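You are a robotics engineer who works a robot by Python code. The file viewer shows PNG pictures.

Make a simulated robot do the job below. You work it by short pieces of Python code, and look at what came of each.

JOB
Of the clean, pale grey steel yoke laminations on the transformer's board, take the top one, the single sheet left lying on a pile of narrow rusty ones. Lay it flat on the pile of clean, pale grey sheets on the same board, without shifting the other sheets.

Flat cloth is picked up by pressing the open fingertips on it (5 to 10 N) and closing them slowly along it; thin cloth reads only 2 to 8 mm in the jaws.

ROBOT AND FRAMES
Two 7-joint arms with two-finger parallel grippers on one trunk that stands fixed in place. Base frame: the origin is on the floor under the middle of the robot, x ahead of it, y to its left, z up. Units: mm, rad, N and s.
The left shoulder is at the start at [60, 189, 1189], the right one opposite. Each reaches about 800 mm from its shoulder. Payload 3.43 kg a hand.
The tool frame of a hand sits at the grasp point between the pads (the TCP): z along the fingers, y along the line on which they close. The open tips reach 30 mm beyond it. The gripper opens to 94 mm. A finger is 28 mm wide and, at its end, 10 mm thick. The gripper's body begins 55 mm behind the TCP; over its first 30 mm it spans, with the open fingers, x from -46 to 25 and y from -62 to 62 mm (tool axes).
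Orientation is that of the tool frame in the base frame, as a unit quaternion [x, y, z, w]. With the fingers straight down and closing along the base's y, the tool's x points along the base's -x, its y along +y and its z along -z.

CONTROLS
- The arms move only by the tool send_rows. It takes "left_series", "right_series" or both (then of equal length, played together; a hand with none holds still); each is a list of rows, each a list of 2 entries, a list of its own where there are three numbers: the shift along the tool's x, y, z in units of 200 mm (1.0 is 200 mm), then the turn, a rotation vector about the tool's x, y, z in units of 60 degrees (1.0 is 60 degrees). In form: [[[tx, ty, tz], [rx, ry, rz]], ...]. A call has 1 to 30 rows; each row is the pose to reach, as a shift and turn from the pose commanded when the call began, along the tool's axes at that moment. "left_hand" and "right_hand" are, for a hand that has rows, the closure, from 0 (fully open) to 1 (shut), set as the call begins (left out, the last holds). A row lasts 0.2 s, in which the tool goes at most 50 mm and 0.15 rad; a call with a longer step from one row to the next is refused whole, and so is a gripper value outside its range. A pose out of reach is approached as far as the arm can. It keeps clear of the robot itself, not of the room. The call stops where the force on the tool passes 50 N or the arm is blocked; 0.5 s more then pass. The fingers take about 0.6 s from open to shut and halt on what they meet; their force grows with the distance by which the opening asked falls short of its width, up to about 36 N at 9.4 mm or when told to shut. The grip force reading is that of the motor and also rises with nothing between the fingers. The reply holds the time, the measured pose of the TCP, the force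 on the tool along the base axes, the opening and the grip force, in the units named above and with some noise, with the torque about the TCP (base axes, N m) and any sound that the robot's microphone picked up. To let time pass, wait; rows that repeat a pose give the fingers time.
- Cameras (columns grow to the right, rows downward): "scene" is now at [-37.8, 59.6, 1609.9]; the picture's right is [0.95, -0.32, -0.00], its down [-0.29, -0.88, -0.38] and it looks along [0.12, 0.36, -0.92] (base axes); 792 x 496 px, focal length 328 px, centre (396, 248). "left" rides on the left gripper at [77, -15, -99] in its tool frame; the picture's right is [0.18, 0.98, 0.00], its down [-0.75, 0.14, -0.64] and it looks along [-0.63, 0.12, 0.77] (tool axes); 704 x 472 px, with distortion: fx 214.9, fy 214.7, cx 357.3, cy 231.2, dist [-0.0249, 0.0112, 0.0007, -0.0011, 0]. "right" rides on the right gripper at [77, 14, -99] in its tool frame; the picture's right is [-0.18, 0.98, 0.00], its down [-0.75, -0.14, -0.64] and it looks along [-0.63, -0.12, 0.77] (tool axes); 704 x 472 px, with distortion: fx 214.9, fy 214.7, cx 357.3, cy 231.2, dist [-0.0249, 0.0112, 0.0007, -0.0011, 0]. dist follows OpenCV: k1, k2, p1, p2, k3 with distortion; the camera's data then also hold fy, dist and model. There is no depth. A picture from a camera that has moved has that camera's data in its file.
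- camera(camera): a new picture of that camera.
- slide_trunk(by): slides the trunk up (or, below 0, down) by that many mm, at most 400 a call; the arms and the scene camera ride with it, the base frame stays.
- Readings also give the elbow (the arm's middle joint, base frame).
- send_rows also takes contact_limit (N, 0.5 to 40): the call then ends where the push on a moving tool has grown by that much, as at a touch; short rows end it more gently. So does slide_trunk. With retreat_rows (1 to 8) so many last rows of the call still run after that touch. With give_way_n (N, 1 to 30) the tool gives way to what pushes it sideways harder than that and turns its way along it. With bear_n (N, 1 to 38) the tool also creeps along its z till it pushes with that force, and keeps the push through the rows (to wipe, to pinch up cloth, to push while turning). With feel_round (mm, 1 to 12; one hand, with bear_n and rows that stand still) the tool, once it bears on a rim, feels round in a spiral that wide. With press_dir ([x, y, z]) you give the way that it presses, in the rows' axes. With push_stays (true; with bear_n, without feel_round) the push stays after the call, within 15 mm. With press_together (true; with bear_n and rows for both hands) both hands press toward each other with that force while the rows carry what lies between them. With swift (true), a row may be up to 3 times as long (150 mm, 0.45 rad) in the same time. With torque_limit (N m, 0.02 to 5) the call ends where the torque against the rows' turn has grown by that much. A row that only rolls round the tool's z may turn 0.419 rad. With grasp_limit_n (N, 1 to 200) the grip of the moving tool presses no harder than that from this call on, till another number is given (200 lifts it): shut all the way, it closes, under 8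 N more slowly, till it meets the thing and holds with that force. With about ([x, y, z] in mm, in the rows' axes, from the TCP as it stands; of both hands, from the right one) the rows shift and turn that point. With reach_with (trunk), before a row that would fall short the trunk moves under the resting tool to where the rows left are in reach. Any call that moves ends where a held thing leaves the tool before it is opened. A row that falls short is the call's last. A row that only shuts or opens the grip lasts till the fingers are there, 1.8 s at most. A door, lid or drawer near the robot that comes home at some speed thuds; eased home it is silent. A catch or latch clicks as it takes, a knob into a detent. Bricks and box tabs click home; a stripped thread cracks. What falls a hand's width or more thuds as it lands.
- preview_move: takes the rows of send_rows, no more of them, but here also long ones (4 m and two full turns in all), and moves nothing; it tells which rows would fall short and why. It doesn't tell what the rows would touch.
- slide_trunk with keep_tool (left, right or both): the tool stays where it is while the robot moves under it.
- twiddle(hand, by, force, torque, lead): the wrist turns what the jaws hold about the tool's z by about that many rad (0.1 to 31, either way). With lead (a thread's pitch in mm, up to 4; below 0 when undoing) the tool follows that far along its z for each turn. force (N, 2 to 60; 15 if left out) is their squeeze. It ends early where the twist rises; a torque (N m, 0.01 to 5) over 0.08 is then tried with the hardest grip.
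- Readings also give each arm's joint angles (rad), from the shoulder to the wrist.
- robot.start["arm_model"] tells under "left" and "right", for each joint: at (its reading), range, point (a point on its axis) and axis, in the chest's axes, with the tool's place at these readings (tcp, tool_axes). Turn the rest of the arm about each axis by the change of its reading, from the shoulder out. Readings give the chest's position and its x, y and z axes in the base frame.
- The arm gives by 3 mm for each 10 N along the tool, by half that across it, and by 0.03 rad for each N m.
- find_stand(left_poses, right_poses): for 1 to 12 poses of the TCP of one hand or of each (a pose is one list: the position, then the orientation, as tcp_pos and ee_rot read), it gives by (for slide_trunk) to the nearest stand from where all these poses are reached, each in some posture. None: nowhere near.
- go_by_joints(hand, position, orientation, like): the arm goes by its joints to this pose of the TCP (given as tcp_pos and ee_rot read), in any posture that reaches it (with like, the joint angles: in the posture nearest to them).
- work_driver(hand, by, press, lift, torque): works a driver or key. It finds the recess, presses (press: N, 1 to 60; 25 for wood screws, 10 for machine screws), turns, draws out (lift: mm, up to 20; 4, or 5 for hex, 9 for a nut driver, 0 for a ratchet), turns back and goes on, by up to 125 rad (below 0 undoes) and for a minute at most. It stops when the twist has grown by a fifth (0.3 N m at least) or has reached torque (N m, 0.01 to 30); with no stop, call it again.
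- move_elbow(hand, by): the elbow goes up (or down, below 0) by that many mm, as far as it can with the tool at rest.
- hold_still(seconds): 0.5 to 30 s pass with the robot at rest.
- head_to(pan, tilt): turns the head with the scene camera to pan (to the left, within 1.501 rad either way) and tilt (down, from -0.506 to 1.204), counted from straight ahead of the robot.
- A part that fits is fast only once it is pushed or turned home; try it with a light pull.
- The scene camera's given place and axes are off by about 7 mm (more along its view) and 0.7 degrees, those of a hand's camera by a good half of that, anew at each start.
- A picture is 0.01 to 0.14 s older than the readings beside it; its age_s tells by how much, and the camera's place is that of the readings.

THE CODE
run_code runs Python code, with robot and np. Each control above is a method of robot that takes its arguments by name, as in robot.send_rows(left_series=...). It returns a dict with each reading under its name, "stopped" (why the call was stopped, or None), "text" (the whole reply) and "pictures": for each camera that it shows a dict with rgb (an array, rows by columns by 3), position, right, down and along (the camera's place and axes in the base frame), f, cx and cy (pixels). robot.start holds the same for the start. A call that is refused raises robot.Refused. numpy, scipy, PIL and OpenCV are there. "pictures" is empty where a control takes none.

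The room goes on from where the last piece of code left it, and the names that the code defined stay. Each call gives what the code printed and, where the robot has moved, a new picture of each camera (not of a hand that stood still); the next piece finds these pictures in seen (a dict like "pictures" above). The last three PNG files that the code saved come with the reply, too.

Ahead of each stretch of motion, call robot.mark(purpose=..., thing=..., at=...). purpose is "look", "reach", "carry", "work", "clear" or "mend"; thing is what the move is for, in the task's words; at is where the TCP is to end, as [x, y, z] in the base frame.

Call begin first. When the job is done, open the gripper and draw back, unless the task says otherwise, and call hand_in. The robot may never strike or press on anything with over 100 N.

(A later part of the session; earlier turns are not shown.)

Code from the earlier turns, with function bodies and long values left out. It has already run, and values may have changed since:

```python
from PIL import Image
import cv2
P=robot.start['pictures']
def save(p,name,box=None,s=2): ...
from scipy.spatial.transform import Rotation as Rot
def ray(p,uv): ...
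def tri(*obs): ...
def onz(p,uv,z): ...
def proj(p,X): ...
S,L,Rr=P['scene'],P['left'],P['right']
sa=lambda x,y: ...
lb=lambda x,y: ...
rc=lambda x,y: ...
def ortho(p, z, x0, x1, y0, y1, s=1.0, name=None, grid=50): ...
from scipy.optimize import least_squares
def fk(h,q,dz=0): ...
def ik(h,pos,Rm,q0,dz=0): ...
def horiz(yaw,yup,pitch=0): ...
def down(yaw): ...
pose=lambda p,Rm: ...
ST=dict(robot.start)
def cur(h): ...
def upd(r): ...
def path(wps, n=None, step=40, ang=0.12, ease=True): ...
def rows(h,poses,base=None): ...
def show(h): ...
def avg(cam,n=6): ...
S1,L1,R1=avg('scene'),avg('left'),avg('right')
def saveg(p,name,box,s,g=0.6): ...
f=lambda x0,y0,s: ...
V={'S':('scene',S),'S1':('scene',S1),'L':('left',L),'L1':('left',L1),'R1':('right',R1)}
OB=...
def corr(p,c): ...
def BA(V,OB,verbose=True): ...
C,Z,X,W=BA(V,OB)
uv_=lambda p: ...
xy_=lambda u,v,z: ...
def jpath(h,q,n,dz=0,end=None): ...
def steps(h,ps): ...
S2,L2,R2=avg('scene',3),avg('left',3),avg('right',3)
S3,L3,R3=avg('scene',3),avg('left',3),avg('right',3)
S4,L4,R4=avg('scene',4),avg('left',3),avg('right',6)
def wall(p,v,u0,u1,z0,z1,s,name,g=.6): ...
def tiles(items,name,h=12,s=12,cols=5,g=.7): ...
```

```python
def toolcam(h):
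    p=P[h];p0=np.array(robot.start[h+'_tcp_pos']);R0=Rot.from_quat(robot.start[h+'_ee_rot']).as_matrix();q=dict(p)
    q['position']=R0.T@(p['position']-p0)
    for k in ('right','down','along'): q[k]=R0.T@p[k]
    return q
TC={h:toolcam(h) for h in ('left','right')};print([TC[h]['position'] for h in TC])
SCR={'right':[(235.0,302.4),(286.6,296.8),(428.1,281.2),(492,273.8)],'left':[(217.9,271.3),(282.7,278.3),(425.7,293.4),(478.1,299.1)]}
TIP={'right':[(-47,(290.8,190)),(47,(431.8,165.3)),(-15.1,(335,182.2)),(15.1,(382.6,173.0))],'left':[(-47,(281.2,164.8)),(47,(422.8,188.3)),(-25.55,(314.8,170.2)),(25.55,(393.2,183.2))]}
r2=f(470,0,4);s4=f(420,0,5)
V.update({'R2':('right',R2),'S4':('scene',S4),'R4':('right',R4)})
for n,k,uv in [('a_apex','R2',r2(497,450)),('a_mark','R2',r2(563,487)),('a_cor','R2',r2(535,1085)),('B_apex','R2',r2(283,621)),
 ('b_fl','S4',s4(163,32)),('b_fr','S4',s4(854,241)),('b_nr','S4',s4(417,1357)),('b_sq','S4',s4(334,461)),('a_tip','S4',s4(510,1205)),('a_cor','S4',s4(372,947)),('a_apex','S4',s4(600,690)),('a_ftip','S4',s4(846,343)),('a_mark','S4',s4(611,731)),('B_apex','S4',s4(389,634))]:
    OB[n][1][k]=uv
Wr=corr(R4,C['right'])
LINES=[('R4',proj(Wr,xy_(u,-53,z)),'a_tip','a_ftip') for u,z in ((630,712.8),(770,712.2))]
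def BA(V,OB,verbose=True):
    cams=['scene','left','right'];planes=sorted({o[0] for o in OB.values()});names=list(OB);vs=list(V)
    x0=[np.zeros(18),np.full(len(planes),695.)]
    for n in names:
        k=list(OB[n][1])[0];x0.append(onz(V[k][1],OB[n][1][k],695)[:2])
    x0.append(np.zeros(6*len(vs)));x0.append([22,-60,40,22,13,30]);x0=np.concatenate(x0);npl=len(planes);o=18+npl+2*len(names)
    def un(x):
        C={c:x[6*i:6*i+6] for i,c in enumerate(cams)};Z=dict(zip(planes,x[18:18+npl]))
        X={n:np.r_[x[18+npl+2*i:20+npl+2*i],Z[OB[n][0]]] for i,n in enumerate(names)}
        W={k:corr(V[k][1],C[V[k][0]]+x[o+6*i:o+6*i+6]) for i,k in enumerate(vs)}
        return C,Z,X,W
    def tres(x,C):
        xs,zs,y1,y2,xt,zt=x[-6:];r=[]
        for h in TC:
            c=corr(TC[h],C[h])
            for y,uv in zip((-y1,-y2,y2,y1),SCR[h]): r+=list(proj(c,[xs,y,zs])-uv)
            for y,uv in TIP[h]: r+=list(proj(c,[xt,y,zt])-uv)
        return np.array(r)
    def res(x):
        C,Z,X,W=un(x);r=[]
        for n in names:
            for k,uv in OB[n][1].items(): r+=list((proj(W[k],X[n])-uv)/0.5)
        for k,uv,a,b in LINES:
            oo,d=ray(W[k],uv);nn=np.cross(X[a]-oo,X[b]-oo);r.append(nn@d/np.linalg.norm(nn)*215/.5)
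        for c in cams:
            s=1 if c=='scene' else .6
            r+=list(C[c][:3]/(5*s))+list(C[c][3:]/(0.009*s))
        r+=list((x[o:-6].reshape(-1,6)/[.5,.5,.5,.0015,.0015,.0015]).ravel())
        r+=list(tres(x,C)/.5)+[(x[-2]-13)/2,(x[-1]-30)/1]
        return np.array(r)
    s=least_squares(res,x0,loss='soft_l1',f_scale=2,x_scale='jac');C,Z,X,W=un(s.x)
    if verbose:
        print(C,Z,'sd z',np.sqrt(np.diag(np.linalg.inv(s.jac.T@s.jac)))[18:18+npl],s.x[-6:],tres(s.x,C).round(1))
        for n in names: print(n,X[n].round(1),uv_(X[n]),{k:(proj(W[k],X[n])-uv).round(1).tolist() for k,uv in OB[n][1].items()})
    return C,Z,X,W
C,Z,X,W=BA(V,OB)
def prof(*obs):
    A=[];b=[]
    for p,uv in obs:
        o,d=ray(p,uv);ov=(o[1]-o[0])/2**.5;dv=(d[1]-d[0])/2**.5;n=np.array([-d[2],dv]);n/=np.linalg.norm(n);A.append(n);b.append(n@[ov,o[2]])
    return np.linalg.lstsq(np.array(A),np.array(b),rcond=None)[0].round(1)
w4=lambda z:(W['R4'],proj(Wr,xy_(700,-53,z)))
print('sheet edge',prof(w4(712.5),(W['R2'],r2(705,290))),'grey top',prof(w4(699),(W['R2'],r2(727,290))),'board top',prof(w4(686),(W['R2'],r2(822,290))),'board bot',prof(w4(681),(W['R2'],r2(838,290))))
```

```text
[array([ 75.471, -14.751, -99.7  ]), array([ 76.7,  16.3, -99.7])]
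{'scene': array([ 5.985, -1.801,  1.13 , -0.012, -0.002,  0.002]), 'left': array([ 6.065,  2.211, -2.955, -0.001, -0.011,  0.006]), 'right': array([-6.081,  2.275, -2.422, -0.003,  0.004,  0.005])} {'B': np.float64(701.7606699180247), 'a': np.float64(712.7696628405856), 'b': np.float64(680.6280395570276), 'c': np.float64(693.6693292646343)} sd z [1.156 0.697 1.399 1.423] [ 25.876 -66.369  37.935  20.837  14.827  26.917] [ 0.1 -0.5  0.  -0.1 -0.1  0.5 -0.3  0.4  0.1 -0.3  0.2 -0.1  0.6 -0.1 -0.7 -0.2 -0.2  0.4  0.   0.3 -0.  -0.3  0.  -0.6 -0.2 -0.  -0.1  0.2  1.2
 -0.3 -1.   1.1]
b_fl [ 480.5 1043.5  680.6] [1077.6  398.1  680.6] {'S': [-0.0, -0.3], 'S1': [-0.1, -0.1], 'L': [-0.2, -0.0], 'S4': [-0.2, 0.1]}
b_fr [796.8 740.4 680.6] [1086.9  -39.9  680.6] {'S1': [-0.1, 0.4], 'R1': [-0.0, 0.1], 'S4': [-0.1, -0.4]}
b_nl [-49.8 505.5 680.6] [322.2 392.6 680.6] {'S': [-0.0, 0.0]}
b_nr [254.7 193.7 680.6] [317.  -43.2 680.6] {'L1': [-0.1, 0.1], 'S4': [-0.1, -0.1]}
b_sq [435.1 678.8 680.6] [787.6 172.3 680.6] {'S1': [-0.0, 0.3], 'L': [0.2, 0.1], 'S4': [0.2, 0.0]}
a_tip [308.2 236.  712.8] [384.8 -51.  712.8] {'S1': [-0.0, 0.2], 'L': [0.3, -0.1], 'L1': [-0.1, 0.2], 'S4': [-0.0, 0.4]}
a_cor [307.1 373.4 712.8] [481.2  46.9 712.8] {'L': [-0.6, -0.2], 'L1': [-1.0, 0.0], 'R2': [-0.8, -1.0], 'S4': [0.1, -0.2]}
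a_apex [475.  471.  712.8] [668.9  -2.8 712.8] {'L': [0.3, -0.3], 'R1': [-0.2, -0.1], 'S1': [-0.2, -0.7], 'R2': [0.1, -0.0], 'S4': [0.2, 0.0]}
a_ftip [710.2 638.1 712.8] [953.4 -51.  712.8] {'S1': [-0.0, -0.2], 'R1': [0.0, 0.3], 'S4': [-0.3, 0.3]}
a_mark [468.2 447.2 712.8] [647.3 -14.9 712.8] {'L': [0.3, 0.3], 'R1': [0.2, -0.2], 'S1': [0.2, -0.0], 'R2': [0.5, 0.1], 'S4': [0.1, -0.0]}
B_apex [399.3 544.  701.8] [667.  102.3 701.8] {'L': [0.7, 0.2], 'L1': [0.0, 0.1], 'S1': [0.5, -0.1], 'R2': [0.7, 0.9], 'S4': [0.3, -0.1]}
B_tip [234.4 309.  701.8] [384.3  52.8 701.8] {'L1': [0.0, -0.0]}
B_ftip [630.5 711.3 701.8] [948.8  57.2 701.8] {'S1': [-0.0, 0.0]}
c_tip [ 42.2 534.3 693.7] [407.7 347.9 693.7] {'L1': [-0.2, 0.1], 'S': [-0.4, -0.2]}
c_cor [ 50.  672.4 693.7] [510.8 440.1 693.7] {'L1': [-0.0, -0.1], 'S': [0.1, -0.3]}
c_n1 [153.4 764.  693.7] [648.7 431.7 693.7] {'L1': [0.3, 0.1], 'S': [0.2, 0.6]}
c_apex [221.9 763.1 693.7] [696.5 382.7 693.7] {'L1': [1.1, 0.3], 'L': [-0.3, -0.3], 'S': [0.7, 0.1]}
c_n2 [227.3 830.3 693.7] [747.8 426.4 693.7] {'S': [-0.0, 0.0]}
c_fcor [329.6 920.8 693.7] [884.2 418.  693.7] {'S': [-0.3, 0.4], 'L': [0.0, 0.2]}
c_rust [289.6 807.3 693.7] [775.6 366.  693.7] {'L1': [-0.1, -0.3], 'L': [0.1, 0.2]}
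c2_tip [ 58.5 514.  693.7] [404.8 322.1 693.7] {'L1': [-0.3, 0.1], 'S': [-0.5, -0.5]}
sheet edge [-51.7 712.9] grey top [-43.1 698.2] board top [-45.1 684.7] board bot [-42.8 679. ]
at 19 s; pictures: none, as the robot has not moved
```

```python
for h,sg in (('left',-1),('right',1)):
    q=TC[h];q['position']=np.array([76.8,14.5*sg,-99.3])
    rt=np.array([-sg*0.1837,0.983,0]);al=np.array([-0.630,-sg*0.118,0.7676]);al-=rt*(al@rt)/(rt@rt);rt/=np.linalg.norm(rt);al/=np.linalg.norm(al)
    q['right'],q['along'],q['down']=rt,al,np.cross(al,rt)
for h,p in (('left',L4),('right',R4)):
    p0,R0=cur(h);print(R0.T@(p['position']-p0),R0.T@p['right'],R0.T@p['along'])
C,Z,X,W=BA(V,OB)
def side(p,h,x,name,s=10):
    c=corr(TC[h],C[h]);Zz,Y=np.meshgrid(np.arange(-50,50,1/s),np.arange(-40,50,1/s))
    uv=proj(c,np.stack([np.full_like(Y,x),Y,Zz],-1)).astype(np.float32)
    im=cv2.remap((255*(p['rgb']/255.)**.7).astype(np.uint8),uv[...,0],uv[...,1],cv2.INTER_CUBIC)
    for y in range(-35,50,5):
        cv2.putText(im,str(y),(2,(y+40)*s+4),0,0.4,(255,0,0),1)
        for z in range(-45,50,5): cv2.circle(im,((z+50)*s,(y+40)*s),1,(255,0,0),-1)
    for z in range(-45,50,5): cv2.putText(im,str(z),((z+50)*s-8,12),0,0.4,(255,0,0),1)
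    Image.fromarray(im).save(name)
side(R3,'right',14,'a.png');ortho(W['S4'],700,250,400,200,400,6,'b.png',25);ortho(W['L'],700,250,400,200,400,6,'c.png',25)
```

```text
[ 77.497 -13.198 -99.582] [ 0.183  0.983 -0.001] [-0.633  0.119  0.765]
[ 76.914  12.782 -98.376] [-0.185  0.983 -0.   ] [-0.63  -0.118  0.768]
{'scene': array([ 6.951, -1.887,  1.732, -0.012, -0.002,  0.002]), 'left': array([ 5.831,  2.285, -1.88 , -0.001, -0.01 ,  0.005]), 'right': array([-4.337,  1.062, -2.284, -0.004,  0.002,  0.004])} {'B': np.float64(700.9207005463041), 'a': np.float64(711.8035978684945), 'b': np.float64(679.5723258251561), 'c': np.float64(693.0387315143976)} sd z [1.139 0.676 1.391 1.407] [ 26.596 -65.289  37.808  20.766  15.35   28.052] [ 0.1 -0.4 -0.  -0.1 -0.1  0.4 -0.2  0.2  0.1 -0.1  0.3 -0.1  0.6  0.1 -0.7 -0.2 -0.1  0.5  0.   0.4 -0.1 -0.3  0.  -0.6 -0.1 -0.1  0.  -0.1  1.2
 -0.4 -1.   0.9]
b_fl [ 480.7 1044.4  679.6] [1078.4  398.6  679.6] {'S': [-0.1, -0.3], 'S1': [-0.1, -0.1], 'L': [-0.3, -0.1], 'S4': [-0.2, 0.1]}
b_fr [797.3 740.7 679.6] [1087.5  -40.   679.6] {'S1': [-0.1, 0.5], 'R1': [0.0, 0.1], 'S4': [-0.0, -0.3]}
b_nl [-49.3 505.7 679.6] [322.7 392.5 679.6] {'S': [-0.0, 0.0]}
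b_nr [255.5 193.9 679.6] [317.8 -43.6 679.6] {'L1': [-0.1, 0.0], 'S4': [-0.0, -0.1]}
b_sq [435.6 679.4 679.6] [788.4 172.4 679.6] {'S1': [-0.0, 0.3], 'L': [0.2, 0.1], 'S4': [0.2, 0.0]}
a_tip [308.9 236.3 711.8] [385.5 -51.4 711.8] {'S1': [0.0, 0.2], 'L': [0.3, -0.1], 'L1': [-0.1, 0.2], 'S4': [-0.0, 0.4]}
a_cor [307.8 373.7 711.8] [481.9  46.6 711.8] {'L': [-0.6, -0.2], 'L1': [-0.9, -0.0], 'R2': [-0.7, -0.9], 'S4': [0.1, -0.2]}
a_apex [475.4 471.5 711.8] [669.6  -2.7 711.8] {'L': [0.4, -0.4], 'R1': [-0.2, -0.0], 'S1': [-0.2, -0.7], 'R2': [0.1, -0.1], 'S4': [0.1, -0.0]}
a_ftip [710.6 638.5 711.8] [954.  -51.  711.8] {'S1': [-0.0, -0.1], 'R1': [0.0, 0.4], 'S4': [-0.3, 0.4]}
a_mark [468.6 447.7 711.8] [648.  -14.8 711.8] {'L': [0.4, 0.2], 'R1': [0.1, -0.1], 'S1': [0.1, -0.1], 'R2': [0.4, 0.1], 'S4': [0.0, -0.0]}
B_apex [399.7 544.3 700.9] [667.6 102.2 700.9] {'L': [0.7, 0.2], 'L1': [0.0, 0.1], 'S1': [0.5, -0.1], 'R2': [0.7, 0.9], 'S4': [0.3, -0.1]}
B_tip [235.1 309.3 700.9] [385.   52.5 700.9] {'L1': [0.0, 0.0]}
B_ftip [630.8 711.8 700.9] [949.3  57.3 700.9] {'S1': [0.0, 0.0]}
c_tip [ 42.8 534.4 693. ] [408.2 347.6 693. ] {'L1': [-0.2, 0.1], 'S': [-0.4, -0.3]}
c_cor [ 50.5 672.5 693. ] [511.2 439.8 693. ] {'L1': [-0.0, -0.1], 'S': [0.2, -0.3]}
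c_n1 [153.8 764.1 693. ] [649.  431.5 693. ] {'L1': [0.3, 0.1], 'S': [0.2, 0.6]}
c_apex [222.2 763.2 693. ] [696.8 382.5 693. ] {'L1': [1.0, 0.2], 'L': [-0.3, -0.3], 'S': [0.7, 0.1]}
c_n2 [227.6 830.5 693. ] [748.1 426.3 693. ] {'S': [0.0, 0.0]}
c_fcor [329.8 921.  693. ] [884.5 418.  693. ] {'S': [-0.3, 0.4], 'L': [0.0, 0.2]}
c_rust [289.9 807.4 693. ] [775.9 365.9 693. ] {'L1': [-0.1, -0.3], 'L': [0.1, 0.2]}
c2_tip [ 59.  514.2 693. ] [405.3 321.8 693. ] {'L1': [-0.3, 0.1], 'S': [-0.5, -0.5]}
at 19 s; pictures: a.png, b.png, c.png
```

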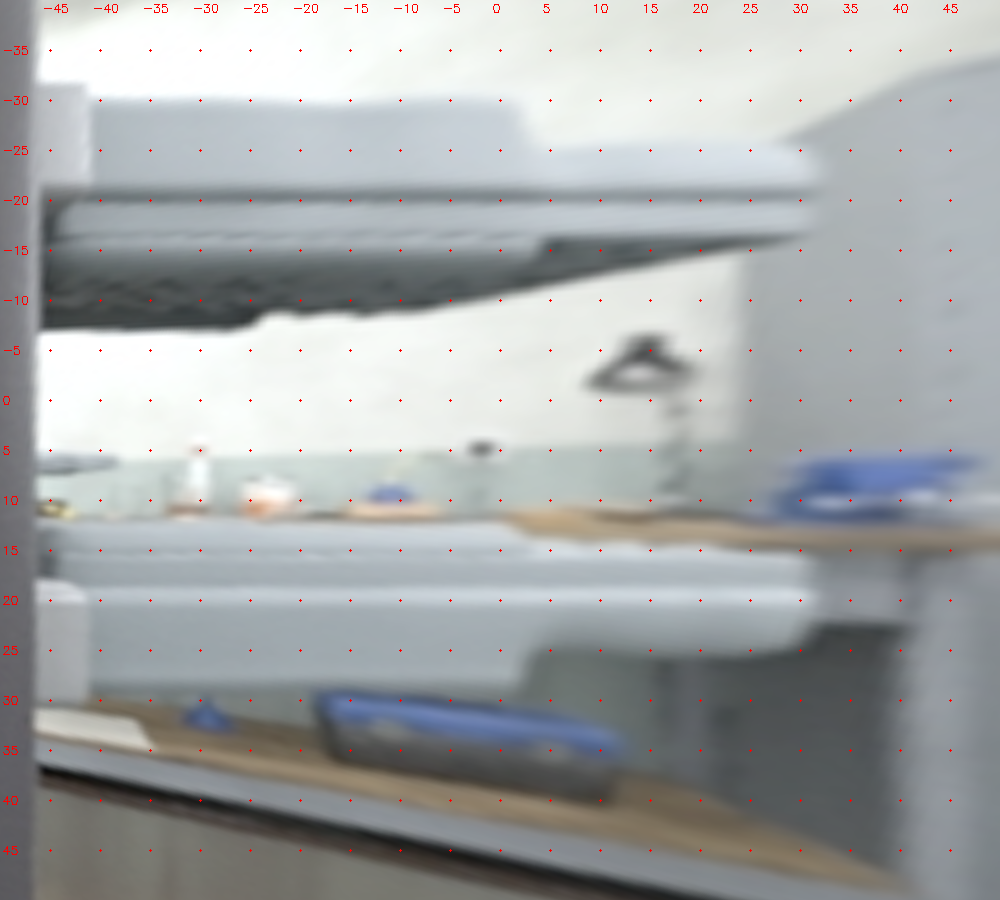

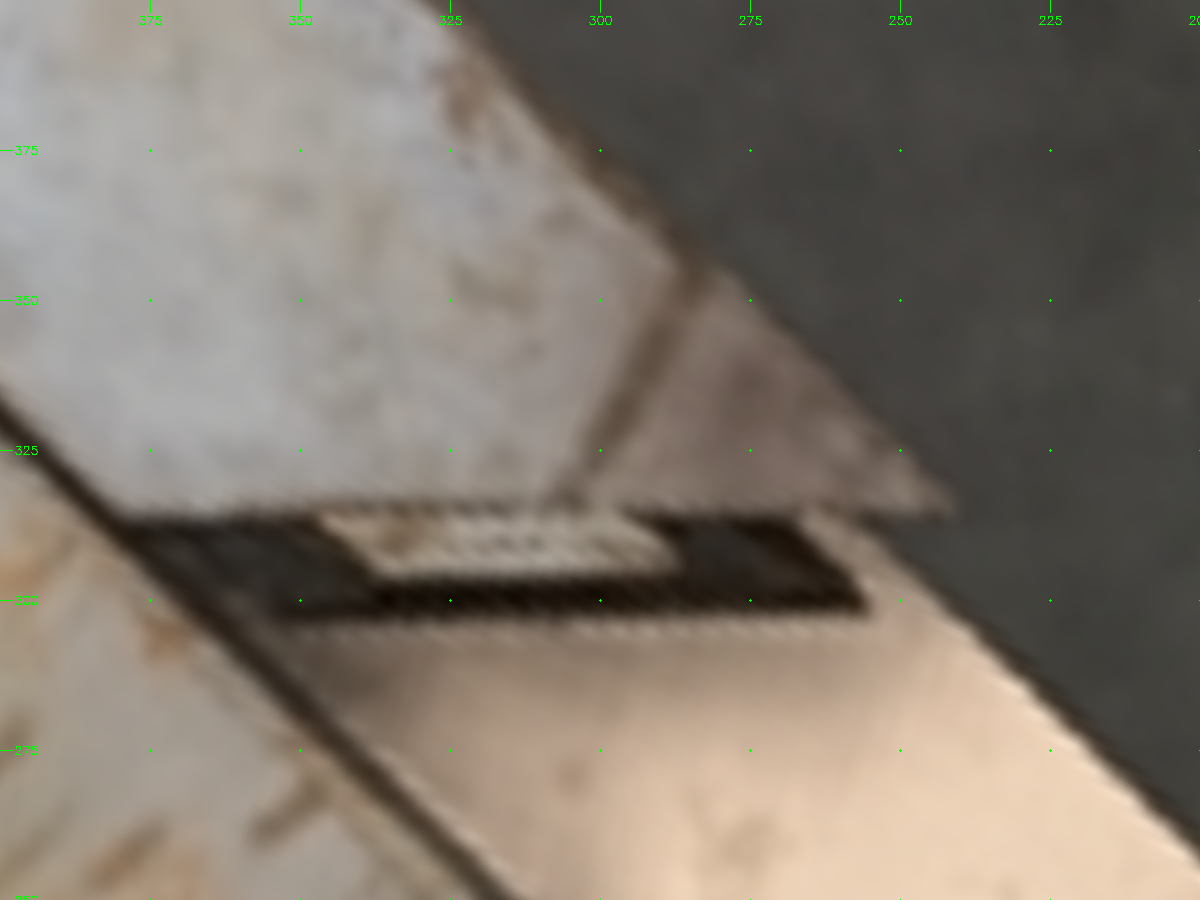

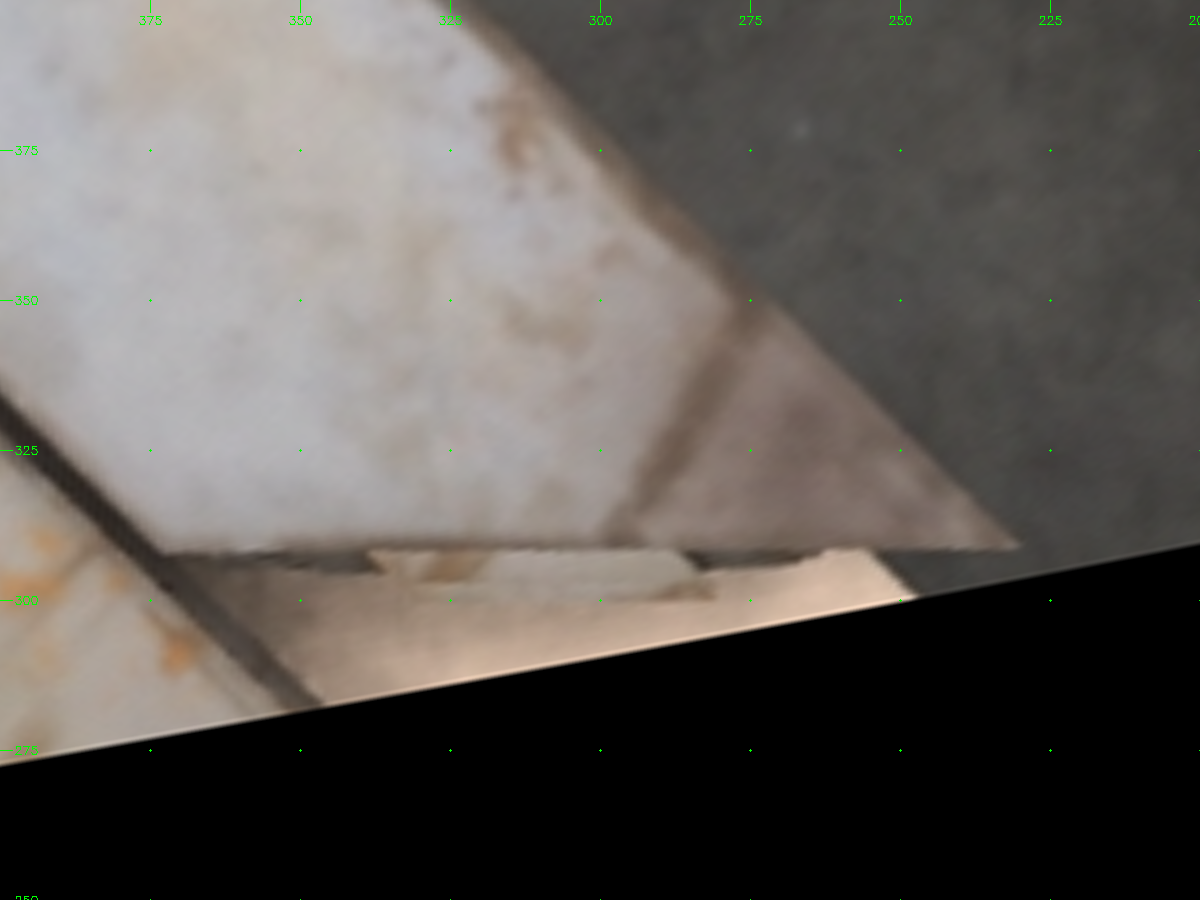

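```python
RG=horiz(90,-1);G=xy_(585,-57.5,716.3);pre=G-44*RG[:,2]
rw=rows('right',path([cur('right'),(pre,RG)],n=5))
print(robot.preview_move(right_series=rw+rows('right',[(G,RG)]))['text'])
robot.mark(purpose='reach',thing='single pale grey lamination on the rusty pile',at=G.round().tolist())
r=upd(robot.send_rows(right_series=rw,right_hand=0.851));show('right')
R5=avg('right',8);S5=avg('scene',3)
def campose(p,h):
    Rc=np.c_[p['right'],p['down'],p['along']];Rt=np.c_[TC[h]['right'],TC[h]['down'],TC[h]['along']]
    Rm=Rot.from_matrix(Rc@Rt.T).as_matrix();return p['position']-Rm@TC[h]['position'],Rm
print(pre,campose(R5,'right'))
wall(corr(R5,C['right']),-51,540,700,670,740,8,'a.png');side(R5,'right',14,'b.png')
```

```text
every row is in reach
right pos [454.2 329.2 717.4] z [ 0.003  1.    -0.   ] y [-0.003  0.    -1.   ] F [-1.0, -0.3, -1.5] T [0.01, 0.01, -0.01] w 14.4 ff 0.0 q [-0.668, 1.344, 0.538, 0.531, -1.035, -1.145, -0.958] stopped None chest [0.7, 3.0, 941.4]
[454.316 328.999 716.3  ] (array([454.456, 329.55 , 718.071]), array([[ 1.   , -0.004,  0.001],
       [-0.001,  0.002,  1.   ],
       [-0.004, -1.   ,  0.002]]))
at 21 s; pictures: scene, right, a.png, b.png
```

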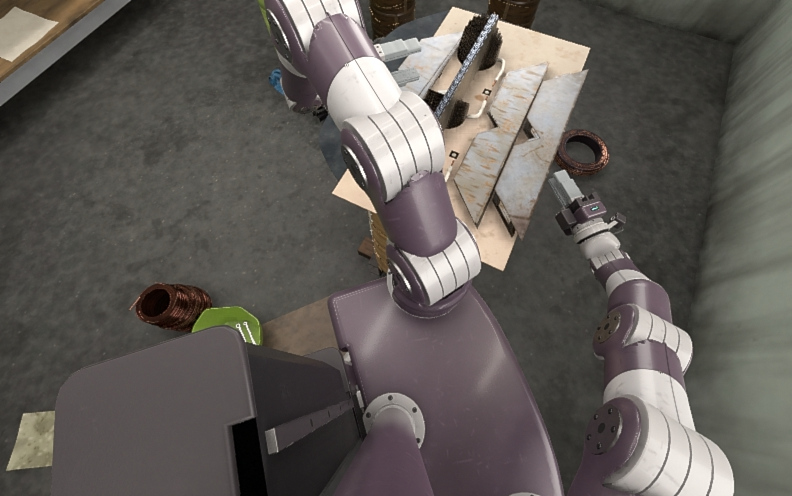

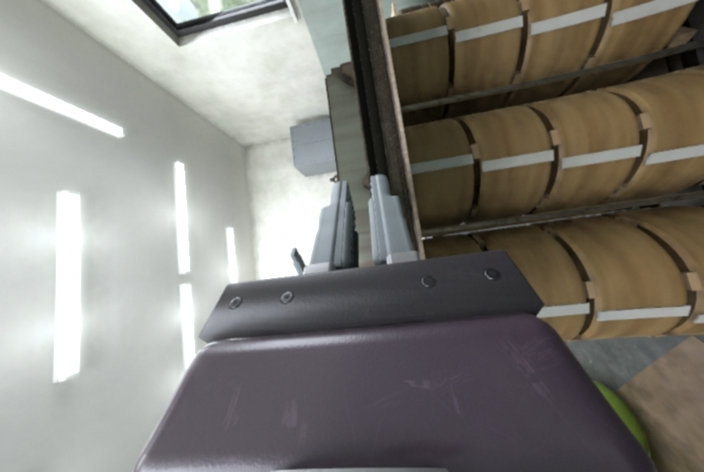

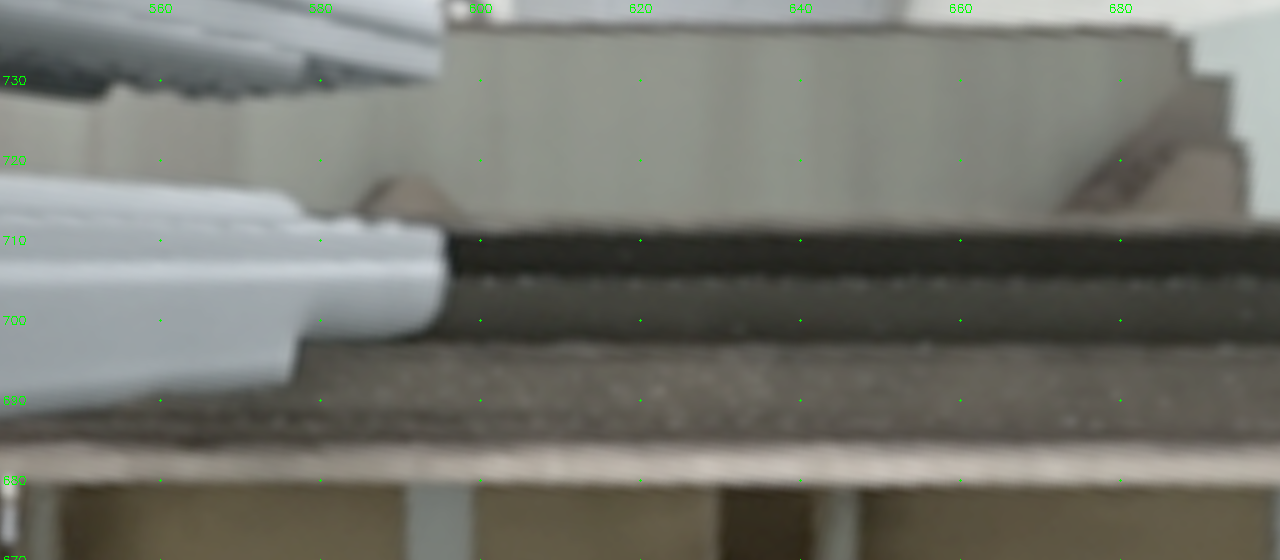

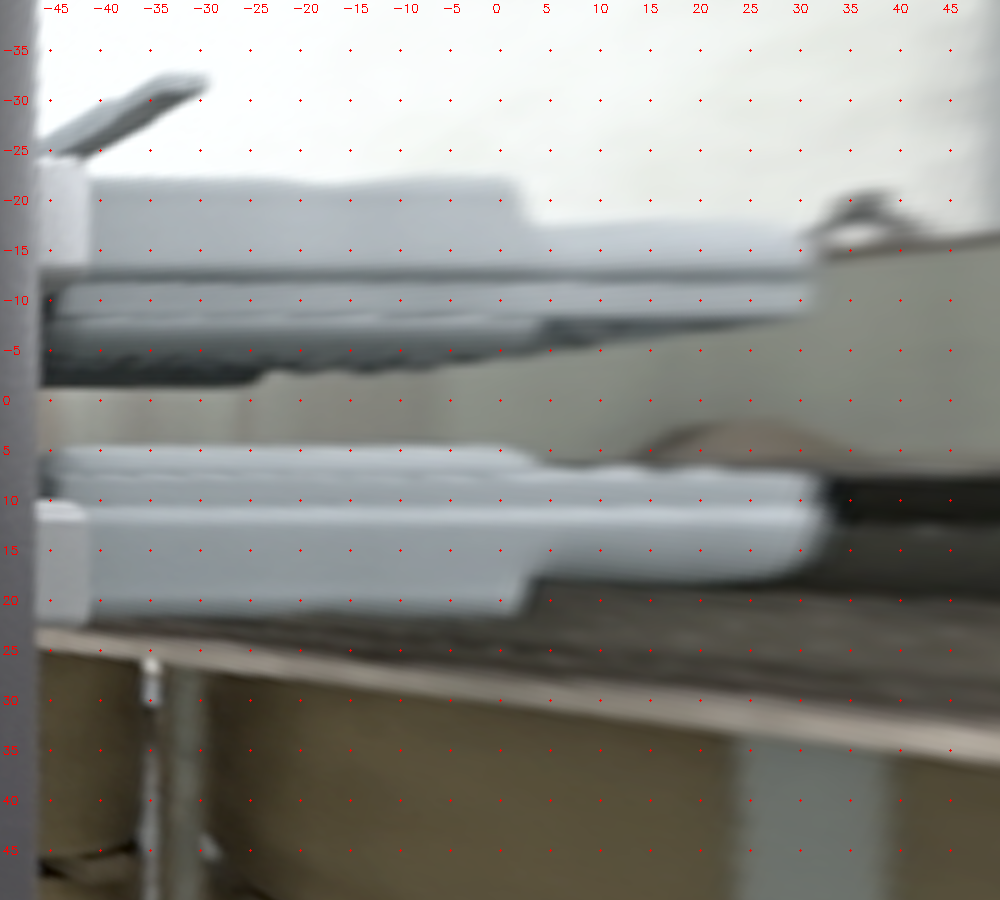

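```python
def trow(d,rv=(0,0,0)): return [(np.array(d,float)/200).tolist(),(np.array(rv,float)/np.radians(60)).tolist()]
r=upd(robot.send_rows(right_series=[trow([0,2.1,5]),trow([0,2.1,20]),trow([0,2.1,35]),trow([0,2.1,44])],contact_limit=4));show('right')
R6=avg('right',6);S6=avg('scene',4);print(campose(R6,'right'))
wall(corr(R6,C['right']),-51,540,700,670,740,8,'a.png');ortho(corr(S6,C['scene']),712,280,740,200,680,2.5,'b.png')
print(robot.camera(camera='right').keys())
```

```text
right pos [454.1 371.6 714.8] z [ 0.001  1.    -0.   ] y [-0.004  0.    -1.   ] F [0.1, -0.1, -0.4] T [-0.02, 0.04, -0.01] w 14.4 ff 0.0 q [-0.735, 1.555, 0.319, 0.396, -1.04, -1.033, -0.848] stopped None chest [0.7, 3.2, 941.4]
(array([454.285, 372.42 , 716.307]), array([[ 1.   , -0.004,  0.   ],
       [-0.   ,  0.   ,  1.   ],
       [-0.004, -1.   ,  0.   ]]))
dict_keys(['stopped', 'text', 'taken', 'pictures'])
at 23 s; pictures: scene, right, a.png, b.png
```

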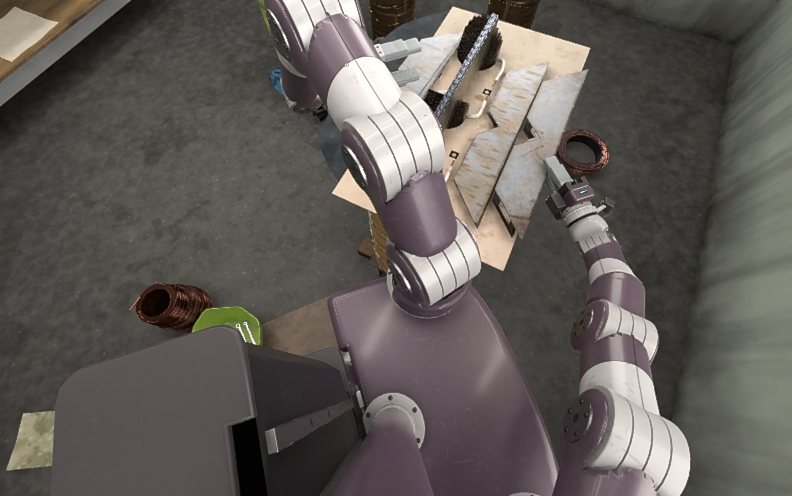

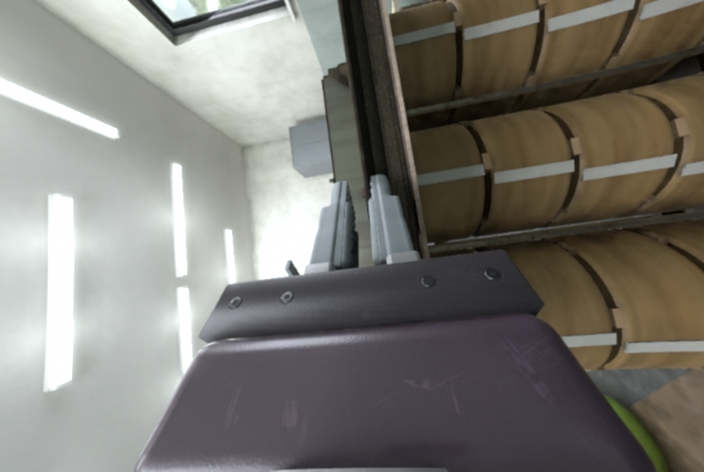

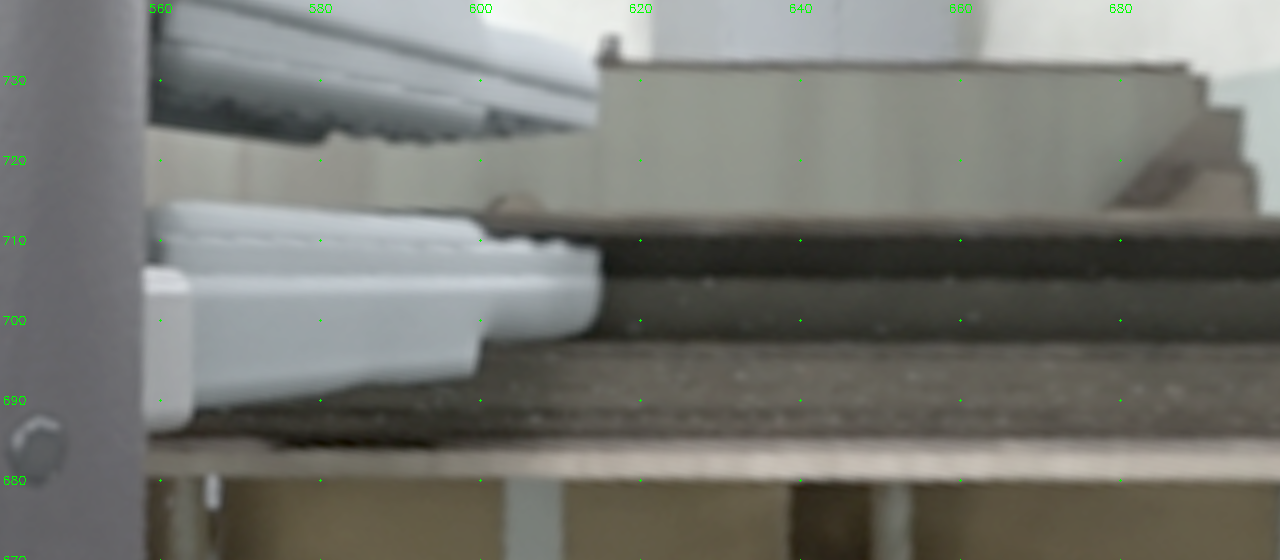

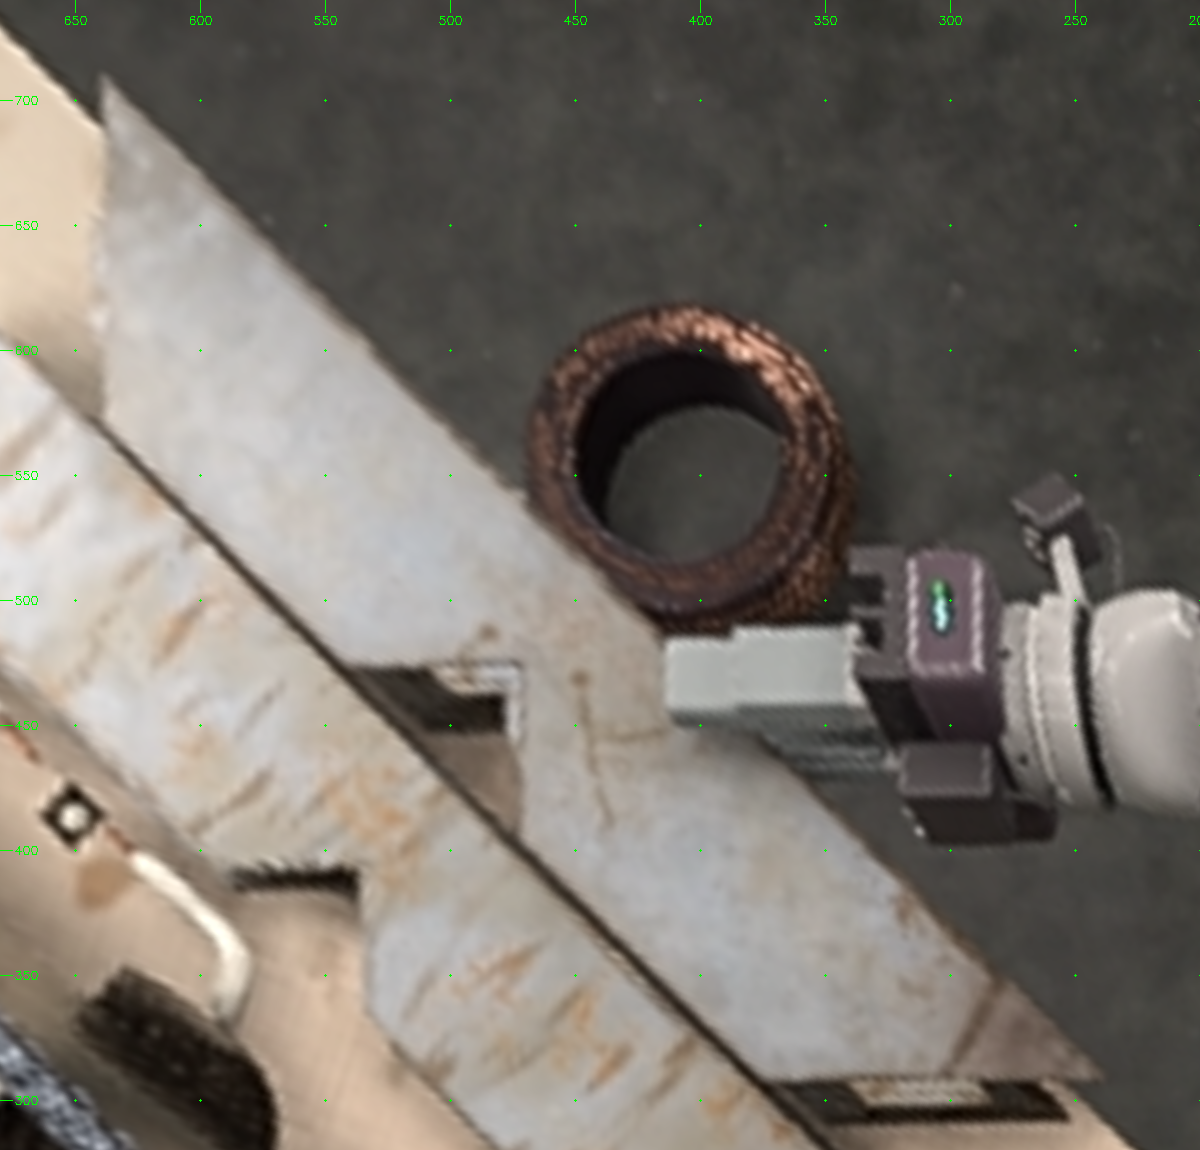

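```python
Gp,GR=campose(R6,'right')
r=upd(robot.send_rows(right_series=[trow([0,0,0]),trow([0,1.5,0]),trow([0,2,0])],right_hand=1));show('right')
robot.mark(purpose='carry',thing='single pale grey lamination',at=[454,372,765])
r=upd(robot.send_rows(right_series=[trow([0,-d,0]) for d in (3,10,22,36,46,50)]));show('right');print(r['text'])
R7=avg('right',6);S7=avg('scene',4);L7=avg('left',4);print(campose(R7,'right'))
wall(corr(R7,C['right']),-51,540,700,690,790,8,'a.png');ortho(corr(S7,C['scene']),764,280,740,200,680,2.5,'b.png');save(L7,'c.png',(200,0,340,270),5)
```

```text
right pos [455.5 373.3 712.7] z [-0.     1.    -0.001] y [-0.003 -0.001 -1.   ] F [-1.0, -0.4, -0.5] T [-0.04, -0.02, 0.05] w 4.7 ff 36.3 q [-0.733, 1.583, 0.291, 0.382, -1.051, -1.028, -0.834] stopped None chest [0.8, 3.2, 941.3]
right pos [455.2 371.8 762.9] z [ 0.004  1.    -0.006] y [-0.004 -0.006 -1.   ] F [-0.1, -0.5, -3.2] T [-0.29, 0.1, -0.03] w 4.9 ff 35.4 q [-0.733, 1.326, 0.445, 0.515, -1.037, -1.037, -0.859] stopped None chest [0.9, 3.3, 941.3]
time_s: 25.2
left_tcp_pos: [161.9, 599.5, 900.0]
left_ee_rot: [0.489, 0.511, 0.509, 0.491]
left_ft_force: [0.8, 0.2, 0.3]
left_ft_torque: [-0.02, 0.02, 0.01]
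left_width: 51.1
left_finger_force: 0.0
left_joint angles: [1.826, 0.648, 0.386, 1.593, -1.759, -1.677, -1.065]
left_elbow: [-3.4, 430.4, 1120.8]
right_tcp_pos: [455.2, 371.8, 762.9]
right_ee_rot: [0.709, -0.003, 0.0, -0.705]
right_ft_force: [-0.1, -0.5, -3.2]
right_ft_torque: [-0.29, 0.1, -0.03]
right_width: 4.9
right_finger_force: 35.4
right_joint angles: [-0.733, 1.326, 0.445, 0.515, -1.037, -1.037, -0.859]
right_elbow: [284.3, 14.4, 915.4]
right joints allow a turn about the tool's z of: [3.84, -2.269]
trunk travel left (down, up): [-512.0, 478.0]
chest position: [0.9, 3.3, 941.3]
chest axes: [[1.0, 0.0, -0.0011], [0.0, 1.0, -0.0027], [0.0011, 0.0027, 1.0]]
head pan, tilt: [1.25, 1.178]
(array([456.089, 374.151, 763.263]), array([[ 1.   , -0.006,  0.001],
       [-0.001, -0.005,  1.   ],
       [-0.006, -1.   , -0.005]]))
at 25 s; pictures: scene, right, a.png, b.png, c.png
```

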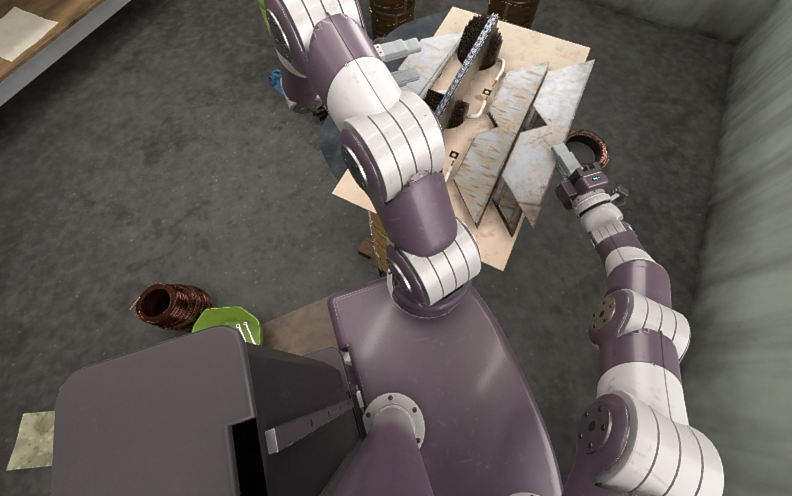

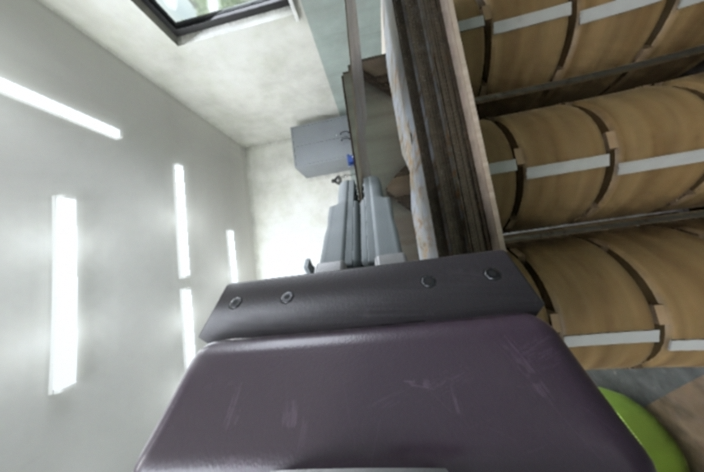

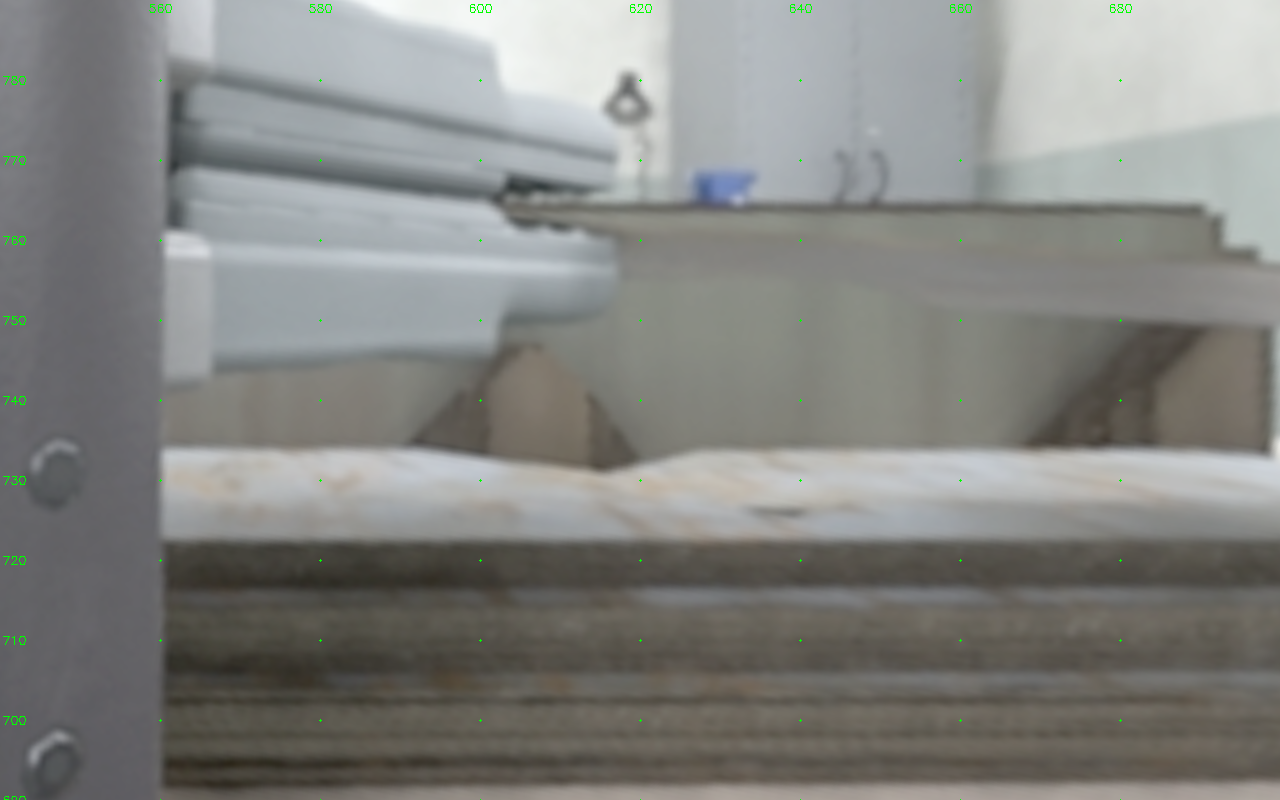

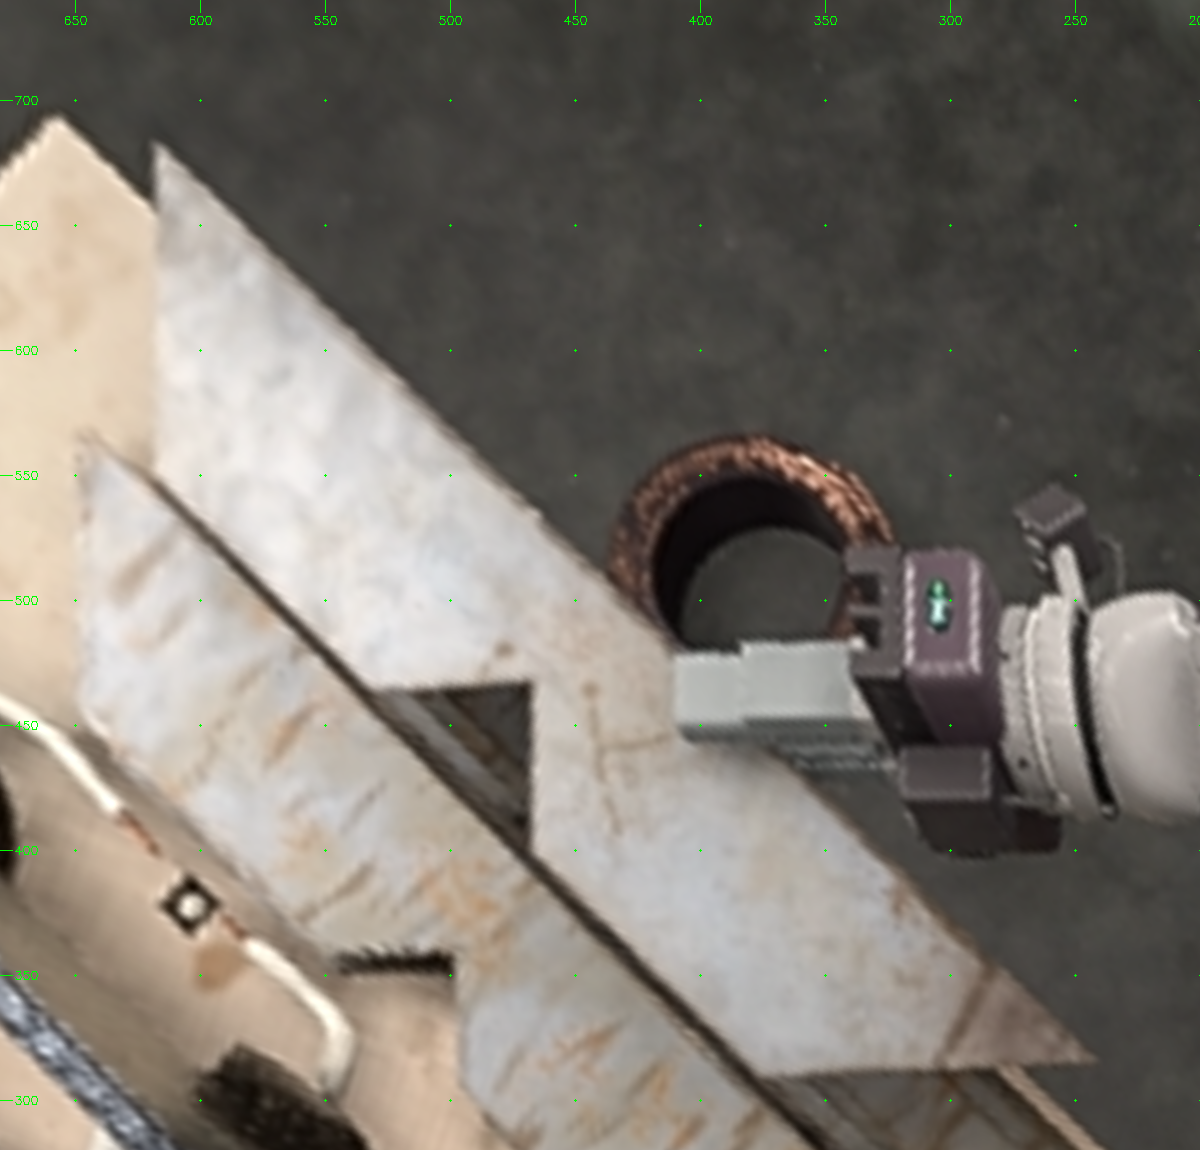

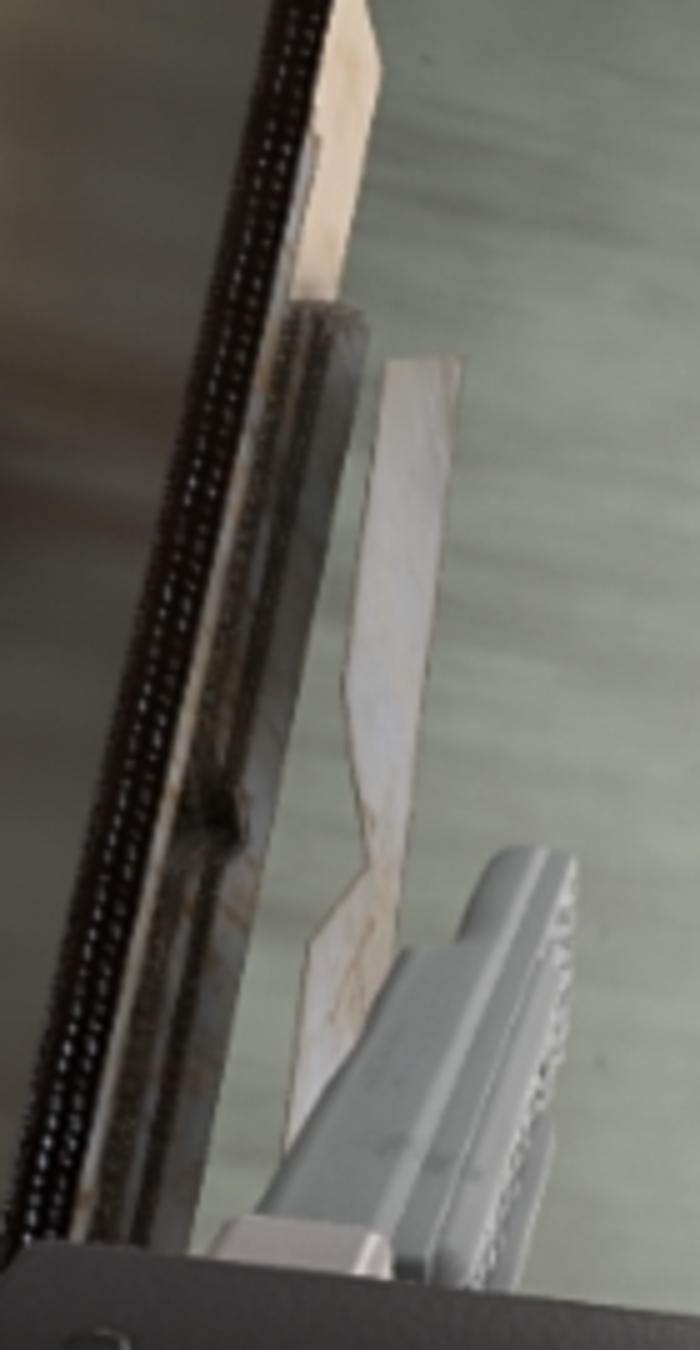

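```python
SH={'tip':(-284,0),'cor':(-186,98),'n1':(-49,98),'apex':(0,49),'n2':(49,98),'fcor':(186,98),'ftip':(284,0)}
def fit(obs,p0,R0):
    def res(x):
        R_=Rot.from_rotvec(x[3:]).as_matrix()@R0
        return np.concatenate([proj(c,x[:3]+R_@[*SH[n],0])-uv for c,n,uv in obs])
    s=least_squares(res,np.r_[p0,0,0,0],x_scale='jac');print('res',s.fun.round(1))
    return s.x[:3],Rot.from_rotvec(s.x[3:]).as_matrix()@R0
Rz=lambda a:Rot.from_euler('z',a,degrees=True).as_matrix()
cS,cL=corr(S7,C['scene']),corr(L7,C['left']);l7=f(200,0,5)
oo=lambda c,r:proj(cS,[740-r/2.5,680-c/2.5,764])
obs=[(cS,'tip',oo(1098,1060)),(cS,'cor',oo(755,1076)),(cS,'apex',oo(532,681)),(cS,'ftip',oo(154,138)),(cS,'n2',oo(368,691)),(cS,'n1',oo(533,850)),
(cL,'fcor',l7(386,360)),(cL,'ftip',l7(465,353)),(cL,'n2',l7(343,690)),(cL,'apex',l7(369,862)),(cL,'n1',l7(306,943))]
sp,sR=fit(obs,xy_(669,-51,760),Rz(45));print(uv_(sp),Rot.from_matrix(sR).as_euler('ZYX',degrees=True))
hp,hR=campose(R7,'right');relp,relR=hR.T@(sp-hp),hR.T@sR;print(relp,relR)
for x,z in ((-14,4),(-14,30),(14,30),(-14,-6)):
    n=relR[:,2];print(x,z,'sheet y in tool',(n@relp-n[0]*x-n[2]*z)/n[1],'sheet coords',relR.T@(np.array([x,0,z])-relp))
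side(R7,'right',14,'a.png');side(R7,'right',-14,'b.png');side(L1,'left',14,'c.png')
save(L1,'c.png',(190,150,300,270),10)
```

```text
res [-0.3 -0.3  0.2  0.8  0.1  0.1 -0.6  0.6  0.2  0.8 -0.1 -0.   0.1 -0.2  0.8  0.   0.  -0.7 -0.   0.4  0.8 -0.4]
[671.6 -50.6 756.7] [44.981  3.419 -3.07 ]
[54.573  5.948 65.031] [[ 0.706 -0.709 -0.002]
 [ 0.052  0.054 -0.997]
 [ 0.707  0.704  0.075]]
-14 4 sheet y in tool 1.452405539118127 sheet coords [-91.825   5.326   1.448]
-14 30 sheet y in tool 3.4126436298165643 sheet coords [-73.453  23.619   3.403]
14 30 sheet y in tool 3.3693018475951533 sheet coords [-53.695   3.779   3.36 ]
-14 -6 sheet y in tool 0.6984678119264202 sheet coords [-98.892  -1.71    0.696]
at 25 s; pictures: a.png, b.png, c.png
```

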